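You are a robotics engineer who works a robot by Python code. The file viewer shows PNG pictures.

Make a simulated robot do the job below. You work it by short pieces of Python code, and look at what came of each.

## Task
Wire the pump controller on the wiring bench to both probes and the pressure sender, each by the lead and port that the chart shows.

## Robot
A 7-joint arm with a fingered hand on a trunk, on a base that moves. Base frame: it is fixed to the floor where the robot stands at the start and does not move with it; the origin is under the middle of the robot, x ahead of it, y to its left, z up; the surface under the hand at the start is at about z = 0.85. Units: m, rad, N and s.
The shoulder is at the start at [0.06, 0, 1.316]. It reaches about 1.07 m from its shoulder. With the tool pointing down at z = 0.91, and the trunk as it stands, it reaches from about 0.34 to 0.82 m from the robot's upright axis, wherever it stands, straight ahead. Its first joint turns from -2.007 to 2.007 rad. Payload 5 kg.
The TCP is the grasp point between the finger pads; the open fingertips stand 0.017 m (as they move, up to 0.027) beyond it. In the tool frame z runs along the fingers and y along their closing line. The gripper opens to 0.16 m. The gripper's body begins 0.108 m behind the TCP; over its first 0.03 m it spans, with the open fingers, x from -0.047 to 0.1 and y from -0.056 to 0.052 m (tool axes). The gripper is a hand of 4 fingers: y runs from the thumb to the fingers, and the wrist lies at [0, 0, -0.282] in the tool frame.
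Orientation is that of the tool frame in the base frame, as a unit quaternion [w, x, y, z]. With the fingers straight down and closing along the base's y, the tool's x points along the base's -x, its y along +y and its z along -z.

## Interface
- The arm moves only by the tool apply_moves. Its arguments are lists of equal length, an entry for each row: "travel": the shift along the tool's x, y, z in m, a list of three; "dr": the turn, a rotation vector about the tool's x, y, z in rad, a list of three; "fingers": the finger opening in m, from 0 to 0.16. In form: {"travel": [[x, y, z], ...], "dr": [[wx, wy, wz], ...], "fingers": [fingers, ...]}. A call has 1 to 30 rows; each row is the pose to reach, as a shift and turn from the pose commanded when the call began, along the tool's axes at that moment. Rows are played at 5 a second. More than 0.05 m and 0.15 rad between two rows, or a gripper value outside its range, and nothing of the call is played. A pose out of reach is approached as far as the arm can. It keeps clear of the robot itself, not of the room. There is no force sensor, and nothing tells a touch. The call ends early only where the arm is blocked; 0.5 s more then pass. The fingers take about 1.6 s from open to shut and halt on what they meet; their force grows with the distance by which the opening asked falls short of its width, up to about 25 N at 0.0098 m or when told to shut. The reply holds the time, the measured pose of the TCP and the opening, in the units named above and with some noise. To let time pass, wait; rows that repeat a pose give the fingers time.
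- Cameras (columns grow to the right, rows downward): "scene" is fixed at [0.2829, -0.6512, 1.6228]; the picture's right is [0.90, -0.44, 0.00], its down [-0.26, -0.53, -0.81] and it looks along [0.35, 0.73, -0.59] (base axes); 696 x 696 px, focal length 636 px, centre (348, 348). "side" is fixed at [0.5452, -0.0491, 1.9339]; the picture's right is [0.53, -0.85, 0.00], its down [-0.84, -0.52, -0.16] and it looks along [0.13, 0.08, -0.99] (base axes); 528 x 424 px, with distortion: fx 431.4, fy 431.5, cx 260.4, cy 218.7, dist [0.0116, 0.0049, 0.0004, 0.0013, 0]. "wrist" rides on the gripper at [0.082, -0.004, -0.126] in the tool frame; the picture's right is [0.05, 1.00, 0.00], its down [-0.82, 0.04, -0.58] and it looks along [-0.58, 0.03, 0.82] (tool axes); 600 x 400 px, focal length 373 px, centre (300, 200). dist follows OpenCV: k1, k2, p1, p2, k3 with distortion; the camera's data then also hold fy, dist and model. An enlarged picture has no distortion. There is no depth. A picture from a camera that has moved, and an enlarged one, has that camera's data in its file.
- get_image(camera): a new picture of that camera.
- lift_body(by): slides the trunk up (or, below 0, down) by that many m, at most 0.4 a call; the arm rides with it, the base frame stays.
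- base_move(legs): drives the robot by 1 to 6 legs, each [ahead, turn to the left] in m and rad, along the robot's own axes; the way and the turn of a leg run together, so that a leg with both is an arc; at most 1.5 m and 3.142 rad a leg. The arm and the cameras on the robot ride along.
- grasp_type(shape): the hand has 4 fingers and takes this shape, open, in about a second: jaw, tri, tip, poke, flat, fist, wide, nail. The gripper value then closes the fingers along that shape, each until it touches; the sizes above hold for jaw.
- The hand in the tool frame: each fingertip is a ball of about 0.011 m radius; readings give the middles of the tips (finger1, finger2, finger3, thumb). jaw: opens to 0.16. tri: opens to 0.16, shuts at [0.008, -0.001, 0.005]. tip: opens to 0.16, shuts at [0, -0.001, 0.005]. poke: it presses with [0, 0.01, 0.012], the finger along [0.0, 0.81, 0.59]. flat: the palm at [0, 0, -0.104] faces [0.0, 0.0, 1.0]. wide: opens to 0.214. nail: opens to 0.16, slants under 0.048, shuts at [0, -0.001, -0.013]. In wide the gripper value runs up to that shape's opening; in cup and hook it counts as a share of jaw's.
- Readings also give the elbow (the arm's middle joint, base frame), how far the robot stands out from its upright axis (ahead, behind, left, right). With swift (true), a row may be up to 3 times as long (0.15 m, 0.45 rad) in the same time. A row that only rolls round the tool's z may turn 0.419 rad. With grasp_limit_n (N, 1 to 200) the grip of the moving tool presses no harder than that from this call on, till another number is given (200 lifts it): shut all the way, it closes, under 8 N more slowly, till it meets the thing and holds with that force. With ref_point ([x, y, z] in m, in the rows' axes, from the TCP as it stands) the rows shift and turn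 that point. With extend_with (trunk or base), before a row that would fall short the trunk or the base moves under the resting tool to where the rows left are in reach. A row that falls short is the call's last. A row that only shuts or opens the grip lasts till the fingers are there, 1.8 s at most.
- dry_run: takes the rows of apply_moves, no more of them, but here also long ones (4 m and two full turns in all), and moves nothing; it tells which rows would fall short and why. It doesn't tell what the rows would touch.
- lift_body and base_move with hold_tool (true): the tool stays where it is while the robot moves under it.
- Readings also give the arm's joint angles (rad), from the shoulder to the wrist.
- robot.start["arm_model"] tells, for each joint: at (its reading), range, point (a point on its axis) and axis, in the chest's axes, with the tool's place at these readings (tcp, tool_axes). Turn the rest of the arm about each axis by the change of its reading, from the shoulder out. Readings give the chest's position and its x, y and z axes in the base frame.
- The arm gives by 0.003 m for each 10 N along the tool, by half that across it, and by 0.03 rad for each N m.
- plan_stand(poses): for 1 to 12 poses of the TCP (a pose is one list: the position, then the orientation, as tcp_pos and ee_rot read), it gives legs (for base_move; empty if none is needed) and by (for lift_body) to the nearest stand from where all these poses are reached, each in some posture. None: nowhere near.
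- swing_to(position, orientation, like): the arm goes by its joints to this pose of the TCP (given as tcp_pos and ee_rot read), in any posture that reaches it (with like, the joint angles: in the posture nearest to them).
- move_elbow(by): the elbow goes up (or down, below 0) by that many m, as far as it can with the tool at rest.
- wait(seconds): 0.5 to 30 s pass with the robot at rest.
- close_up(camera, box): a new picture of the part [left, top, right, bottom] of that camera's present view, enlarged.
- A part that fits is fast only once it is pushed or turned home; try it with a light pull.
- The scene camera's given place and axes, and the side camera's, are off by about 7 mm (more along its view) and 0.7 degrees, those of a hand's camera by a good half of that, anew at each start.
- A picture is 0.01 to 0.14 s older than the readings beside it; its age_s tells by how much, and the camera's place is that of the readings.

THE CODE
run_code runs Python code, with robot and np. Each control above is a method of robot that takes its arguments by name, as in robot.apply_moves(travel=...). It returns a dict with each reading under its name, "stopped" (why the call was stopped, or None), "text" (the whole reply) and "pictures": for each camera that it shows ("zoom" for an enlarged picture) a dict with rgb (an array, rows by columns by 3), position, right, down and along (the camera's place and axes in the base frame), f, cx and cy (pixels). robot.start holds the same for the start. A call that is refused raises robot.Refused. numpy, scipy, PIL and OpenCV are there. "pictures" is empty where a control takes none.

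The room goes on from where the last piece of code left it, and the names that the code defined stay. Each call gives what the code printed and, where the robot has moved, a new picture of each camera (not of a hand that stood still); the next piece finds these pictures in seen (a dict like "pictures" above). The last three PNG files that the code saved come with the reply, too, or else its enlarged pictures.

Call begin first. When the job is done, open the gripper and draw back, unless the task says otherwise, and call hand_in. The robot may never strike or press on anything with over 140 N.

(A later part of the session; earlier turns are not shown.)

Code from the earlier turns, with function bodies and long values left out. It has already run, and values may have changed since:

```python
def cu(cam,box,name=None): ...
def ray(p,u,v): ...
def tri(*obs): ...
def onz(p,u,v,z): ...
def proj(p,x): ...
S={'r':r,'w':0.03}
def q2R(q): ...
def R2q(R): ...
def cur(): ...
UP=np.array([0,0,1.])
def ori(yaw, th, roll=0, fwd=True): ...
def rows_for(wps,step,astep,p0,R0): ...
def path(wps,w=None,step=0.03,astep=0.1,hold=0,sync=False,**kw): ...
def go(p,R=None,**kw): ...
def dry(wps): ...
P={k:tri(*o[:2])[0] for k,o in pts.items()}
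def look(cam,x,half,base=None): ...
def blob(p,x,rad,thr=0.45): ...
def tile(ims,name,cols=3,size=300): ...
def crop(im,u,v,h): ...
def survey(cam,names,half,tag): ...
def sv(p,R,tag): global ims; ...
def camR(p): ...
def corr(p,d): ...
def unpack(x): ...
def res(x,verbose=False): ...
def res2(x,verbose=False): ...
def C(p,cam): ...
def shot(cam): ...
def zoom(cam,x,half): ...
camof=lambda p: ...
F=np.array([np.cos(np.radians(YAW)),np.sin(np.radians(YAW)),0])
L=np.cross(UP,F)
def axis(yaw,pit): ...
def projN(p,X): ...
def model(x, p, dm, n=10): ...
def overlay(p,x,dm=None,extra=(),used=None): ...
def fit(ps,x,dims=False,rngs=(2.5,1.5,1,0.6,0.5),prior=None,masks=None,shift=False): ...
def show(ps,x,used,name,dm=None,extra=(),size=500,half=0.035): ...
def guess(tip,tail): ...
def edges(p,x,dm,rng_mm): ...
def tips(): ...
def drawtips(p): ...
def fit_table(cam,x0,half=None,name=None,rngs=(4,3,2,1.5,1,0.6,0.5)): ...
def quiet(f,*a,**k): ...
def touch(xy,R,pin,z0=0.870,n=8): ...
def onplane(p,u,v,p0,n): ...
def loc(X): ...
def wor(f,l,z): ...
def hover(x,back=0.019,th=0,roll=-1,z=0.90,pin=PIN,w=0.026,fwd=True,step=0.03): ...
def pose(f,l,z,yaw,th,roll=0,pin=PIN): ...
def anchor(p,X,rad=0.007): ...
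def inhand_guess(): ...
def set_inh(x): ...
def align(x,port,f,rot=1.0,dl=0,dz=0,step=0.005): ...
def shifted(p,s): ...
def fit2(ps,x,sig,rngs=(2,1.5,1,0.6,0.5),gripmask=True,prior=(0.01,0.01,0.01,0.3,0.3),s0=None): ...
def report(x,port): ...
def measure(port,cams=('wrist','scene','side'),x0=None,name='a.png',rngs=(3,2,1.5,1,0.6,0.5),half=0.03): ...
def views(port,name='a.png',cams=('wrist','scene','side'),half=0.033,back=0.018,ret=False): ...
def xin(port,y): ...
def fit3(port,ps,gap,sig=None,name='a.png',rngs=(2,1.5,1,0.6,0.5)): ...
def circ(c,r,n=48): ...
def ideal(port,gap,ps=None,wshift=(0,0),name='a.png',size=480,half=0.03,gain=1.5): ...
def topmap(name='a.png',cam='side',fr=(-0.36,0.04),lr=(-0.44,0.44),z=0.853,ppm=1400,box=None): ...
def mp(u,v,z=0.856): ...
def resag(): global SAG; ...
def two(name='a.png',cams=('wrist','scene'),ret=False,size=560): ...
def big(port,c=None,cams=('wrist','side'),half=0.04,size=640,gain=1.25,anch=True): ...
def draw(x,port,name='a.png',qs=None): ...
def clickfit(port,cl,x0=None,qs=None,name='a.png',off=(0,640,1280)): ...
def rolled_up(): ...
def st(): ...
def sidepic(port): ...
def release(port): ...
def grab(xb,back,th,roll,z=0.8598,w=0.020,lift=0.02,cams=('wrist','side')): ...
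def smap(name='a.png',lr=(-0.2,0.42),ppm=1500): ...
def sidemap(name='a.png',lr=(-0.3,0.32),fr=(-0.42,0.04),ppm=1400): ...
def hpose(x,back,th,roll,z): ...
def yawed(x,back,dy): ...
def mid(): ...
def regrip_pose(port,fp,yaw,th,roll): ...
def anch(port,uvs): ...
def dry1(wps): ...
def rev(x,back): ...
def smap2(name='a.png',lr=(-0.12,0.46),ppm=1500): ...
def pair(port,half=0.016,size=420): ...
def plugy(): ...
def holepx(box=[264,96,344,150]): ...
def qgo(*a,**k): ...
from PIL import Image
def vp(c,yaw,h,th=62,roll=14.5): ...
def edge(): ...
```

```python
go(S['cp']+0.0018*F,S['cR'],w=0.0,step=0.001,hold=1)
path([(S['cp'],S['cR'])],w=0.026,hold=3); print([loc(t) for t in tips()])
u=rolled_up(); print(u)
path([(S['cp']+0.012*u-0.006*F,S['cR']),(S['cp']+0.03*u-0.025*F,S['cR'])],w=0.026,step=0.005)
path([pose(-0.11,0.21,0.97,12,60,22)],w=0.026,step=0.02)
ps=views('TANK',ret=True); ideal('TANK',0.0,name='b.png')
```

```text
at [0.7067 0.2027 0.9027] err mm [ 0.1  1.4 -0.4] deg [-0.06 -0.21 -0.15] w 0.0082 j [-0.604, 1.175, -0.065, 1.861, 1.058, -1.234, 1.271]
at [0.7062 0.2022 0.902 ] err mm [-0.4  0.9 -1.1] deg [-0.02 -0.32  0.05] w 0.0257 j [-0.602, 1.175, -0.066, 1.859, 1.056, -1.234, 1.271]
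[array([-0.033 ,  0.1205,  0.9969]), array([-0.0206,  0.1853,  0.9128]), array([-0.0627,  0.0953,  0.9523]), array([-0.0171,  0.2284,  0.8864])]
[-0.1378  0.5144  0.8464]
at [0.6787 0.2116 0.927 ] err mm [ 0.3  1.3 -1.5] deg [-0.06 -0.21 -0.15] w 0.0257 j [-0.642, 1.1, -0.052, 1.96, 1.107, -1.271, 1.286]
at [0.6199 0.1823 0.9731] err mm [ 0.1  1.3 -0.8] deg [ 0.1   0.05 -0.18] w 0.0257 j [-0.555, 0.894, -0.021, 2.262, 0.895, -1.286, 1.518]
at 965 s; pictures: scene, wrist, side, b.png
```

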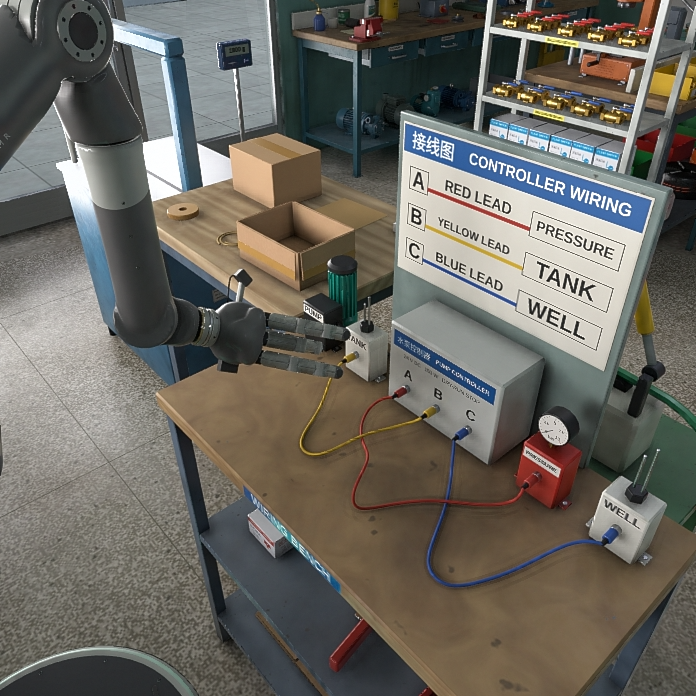

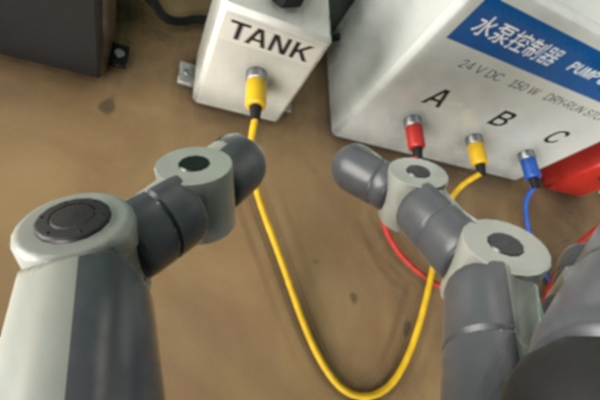

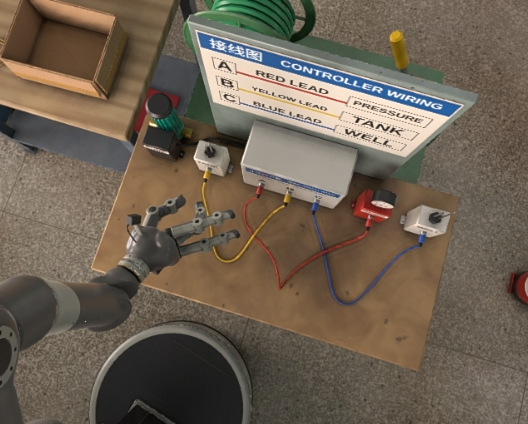

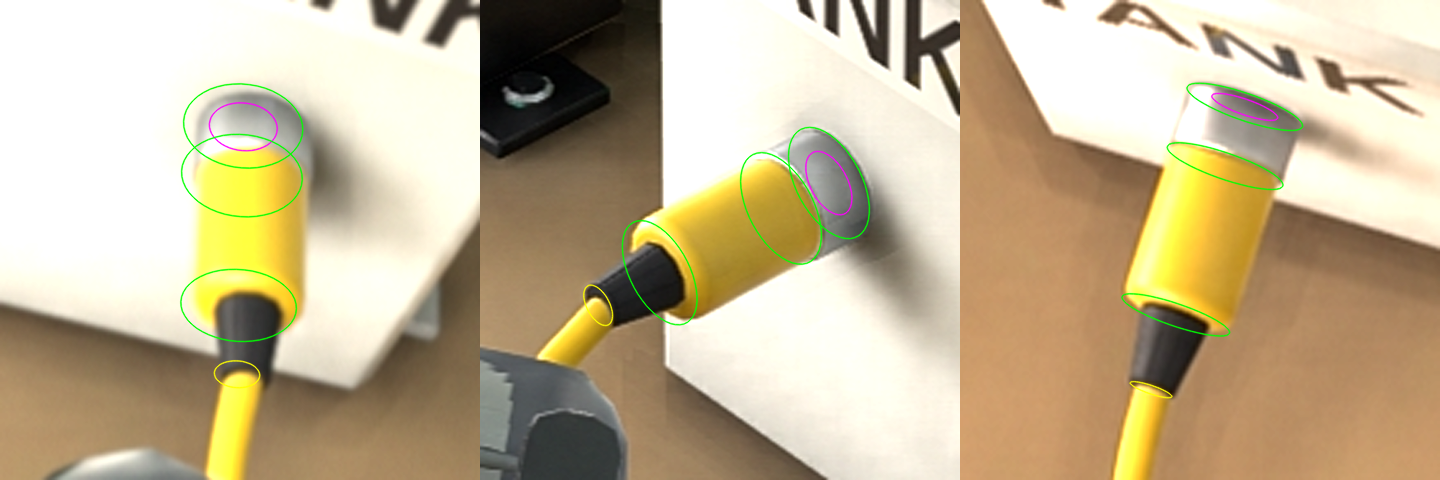

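```python
W=[pose(-0.2,0.24,1.03,15,50,10),pose(-0.24,0.3,1.08,20,40,0)]
dry(W)
path(W,w=0.026,step=0.025)
path([(S['cp'],S['cR'])],w=0.1,hold=2,grasp_limit_n=200)
robot.wait(seconds=4)
rows=[]
for port in ['A','PRES','B','TANK','C','WELL']:
    ps=views(port,cams=('scene','side'),ret=True); ideal(port,0.0,name='t.png',size=340,gain=1.1)
    rows.append(np.array(Image.open('t.png').convert('RGB')))
import os; os.remove('t.png')
Image.fromarray(np.vstack([np.hstack(rows[i:i+2]) for i in (0,2,4)])).save('a.png')
z=robot.close_up(camera='scene',box=[280,100,696,600])
Image.fromarray(z['pictures']['zoom']['rgb']).save('b.png')
```

```text
every row is in reach
fingertips at the last pose, as now bent (base frame): [[0.527, 0.121, 1.115], [0.484, 0.213, 1.08], [0.484, 0.106, 1.076], [0.466, 0.26, 1.081]]
at [0.4734 0.2368 1.0833] err mm [ 1.   3.6 -1.5] deg [-0.09  0.32 -0.03] w 0.0257 j [-0.48, 0.225, 0.147, 2.559, 0.684, -0.431, 1.33]
at [0.4734 0.2367 1.0834] err mm [ 1.   3.5 -1.4] deg [-0.09  0.32 -0.03] w 0.0998 j [-0.478, 0.225, 0.147, 2.559, 0.682, -0.431, 1.332]
at 973 s; pictures: scene, wrist, side, a.png, b.png
```

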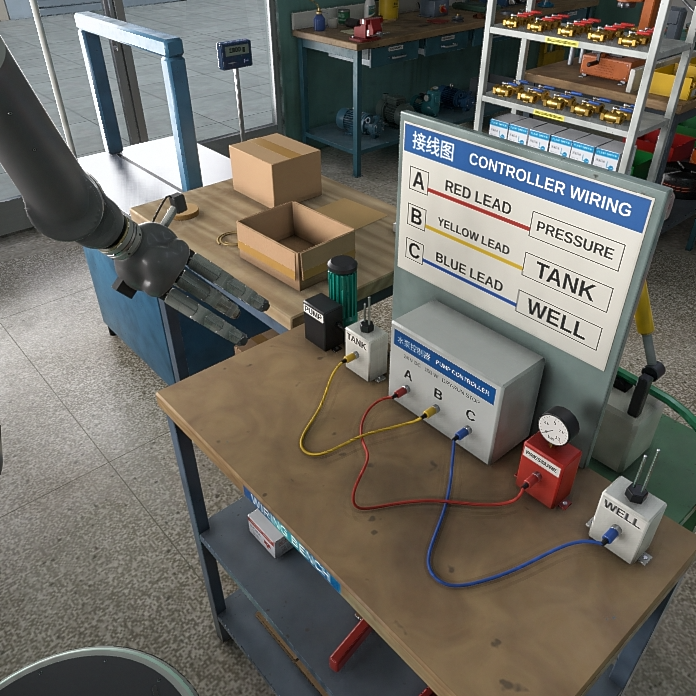

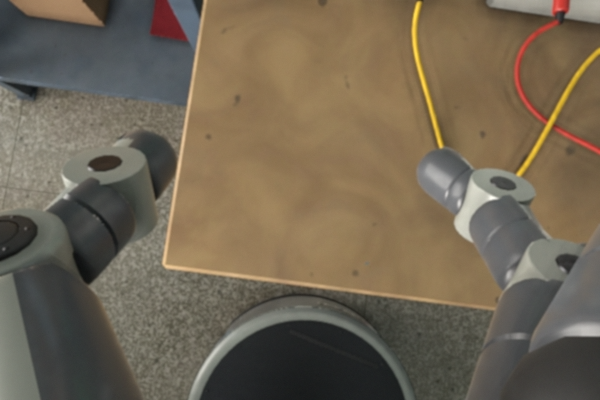

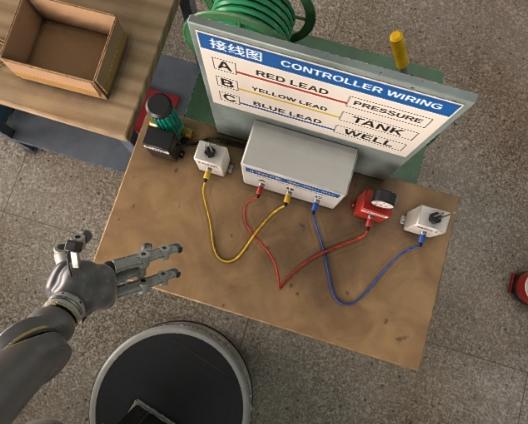

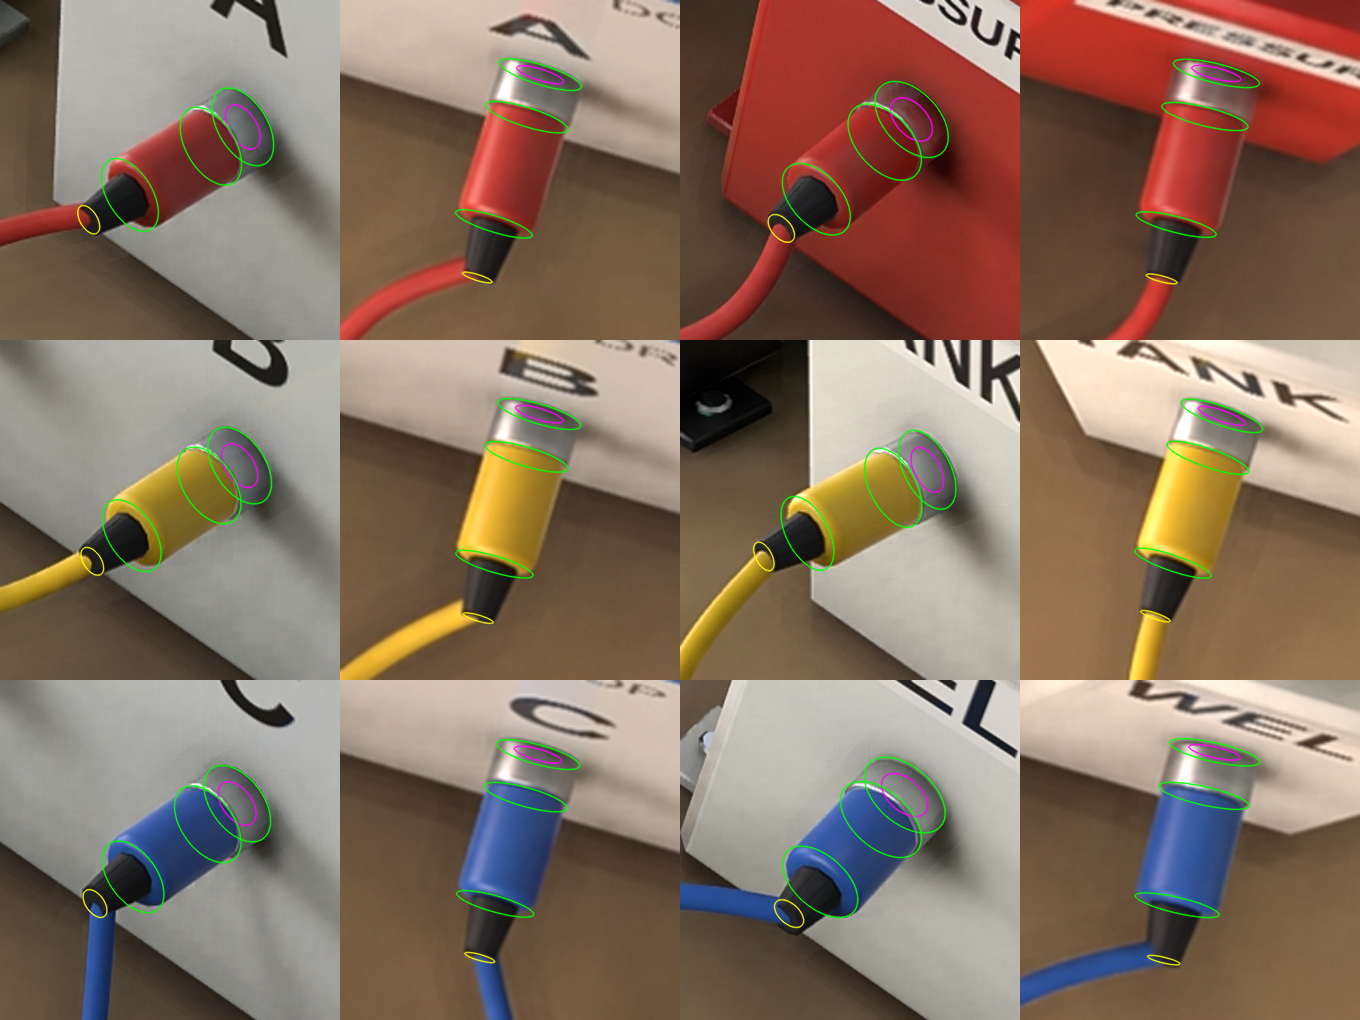

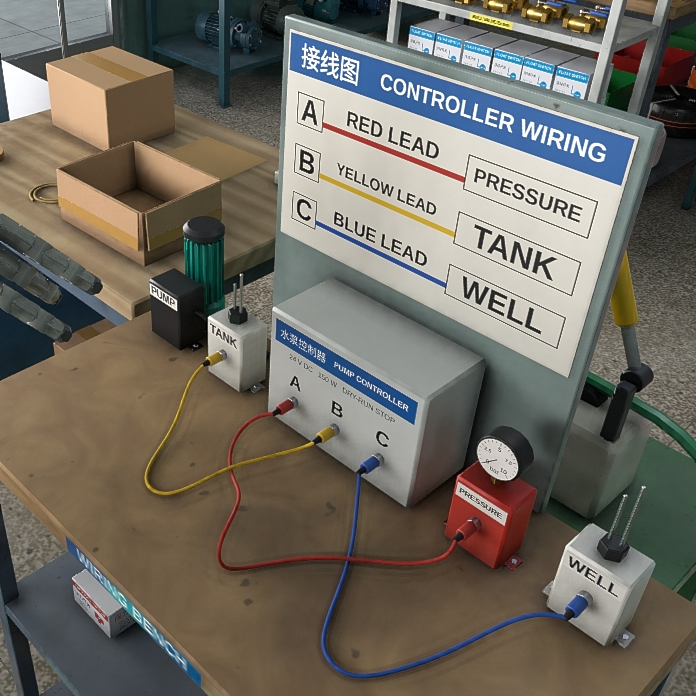

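Request:
hand_in()

```text
Handed in.
```

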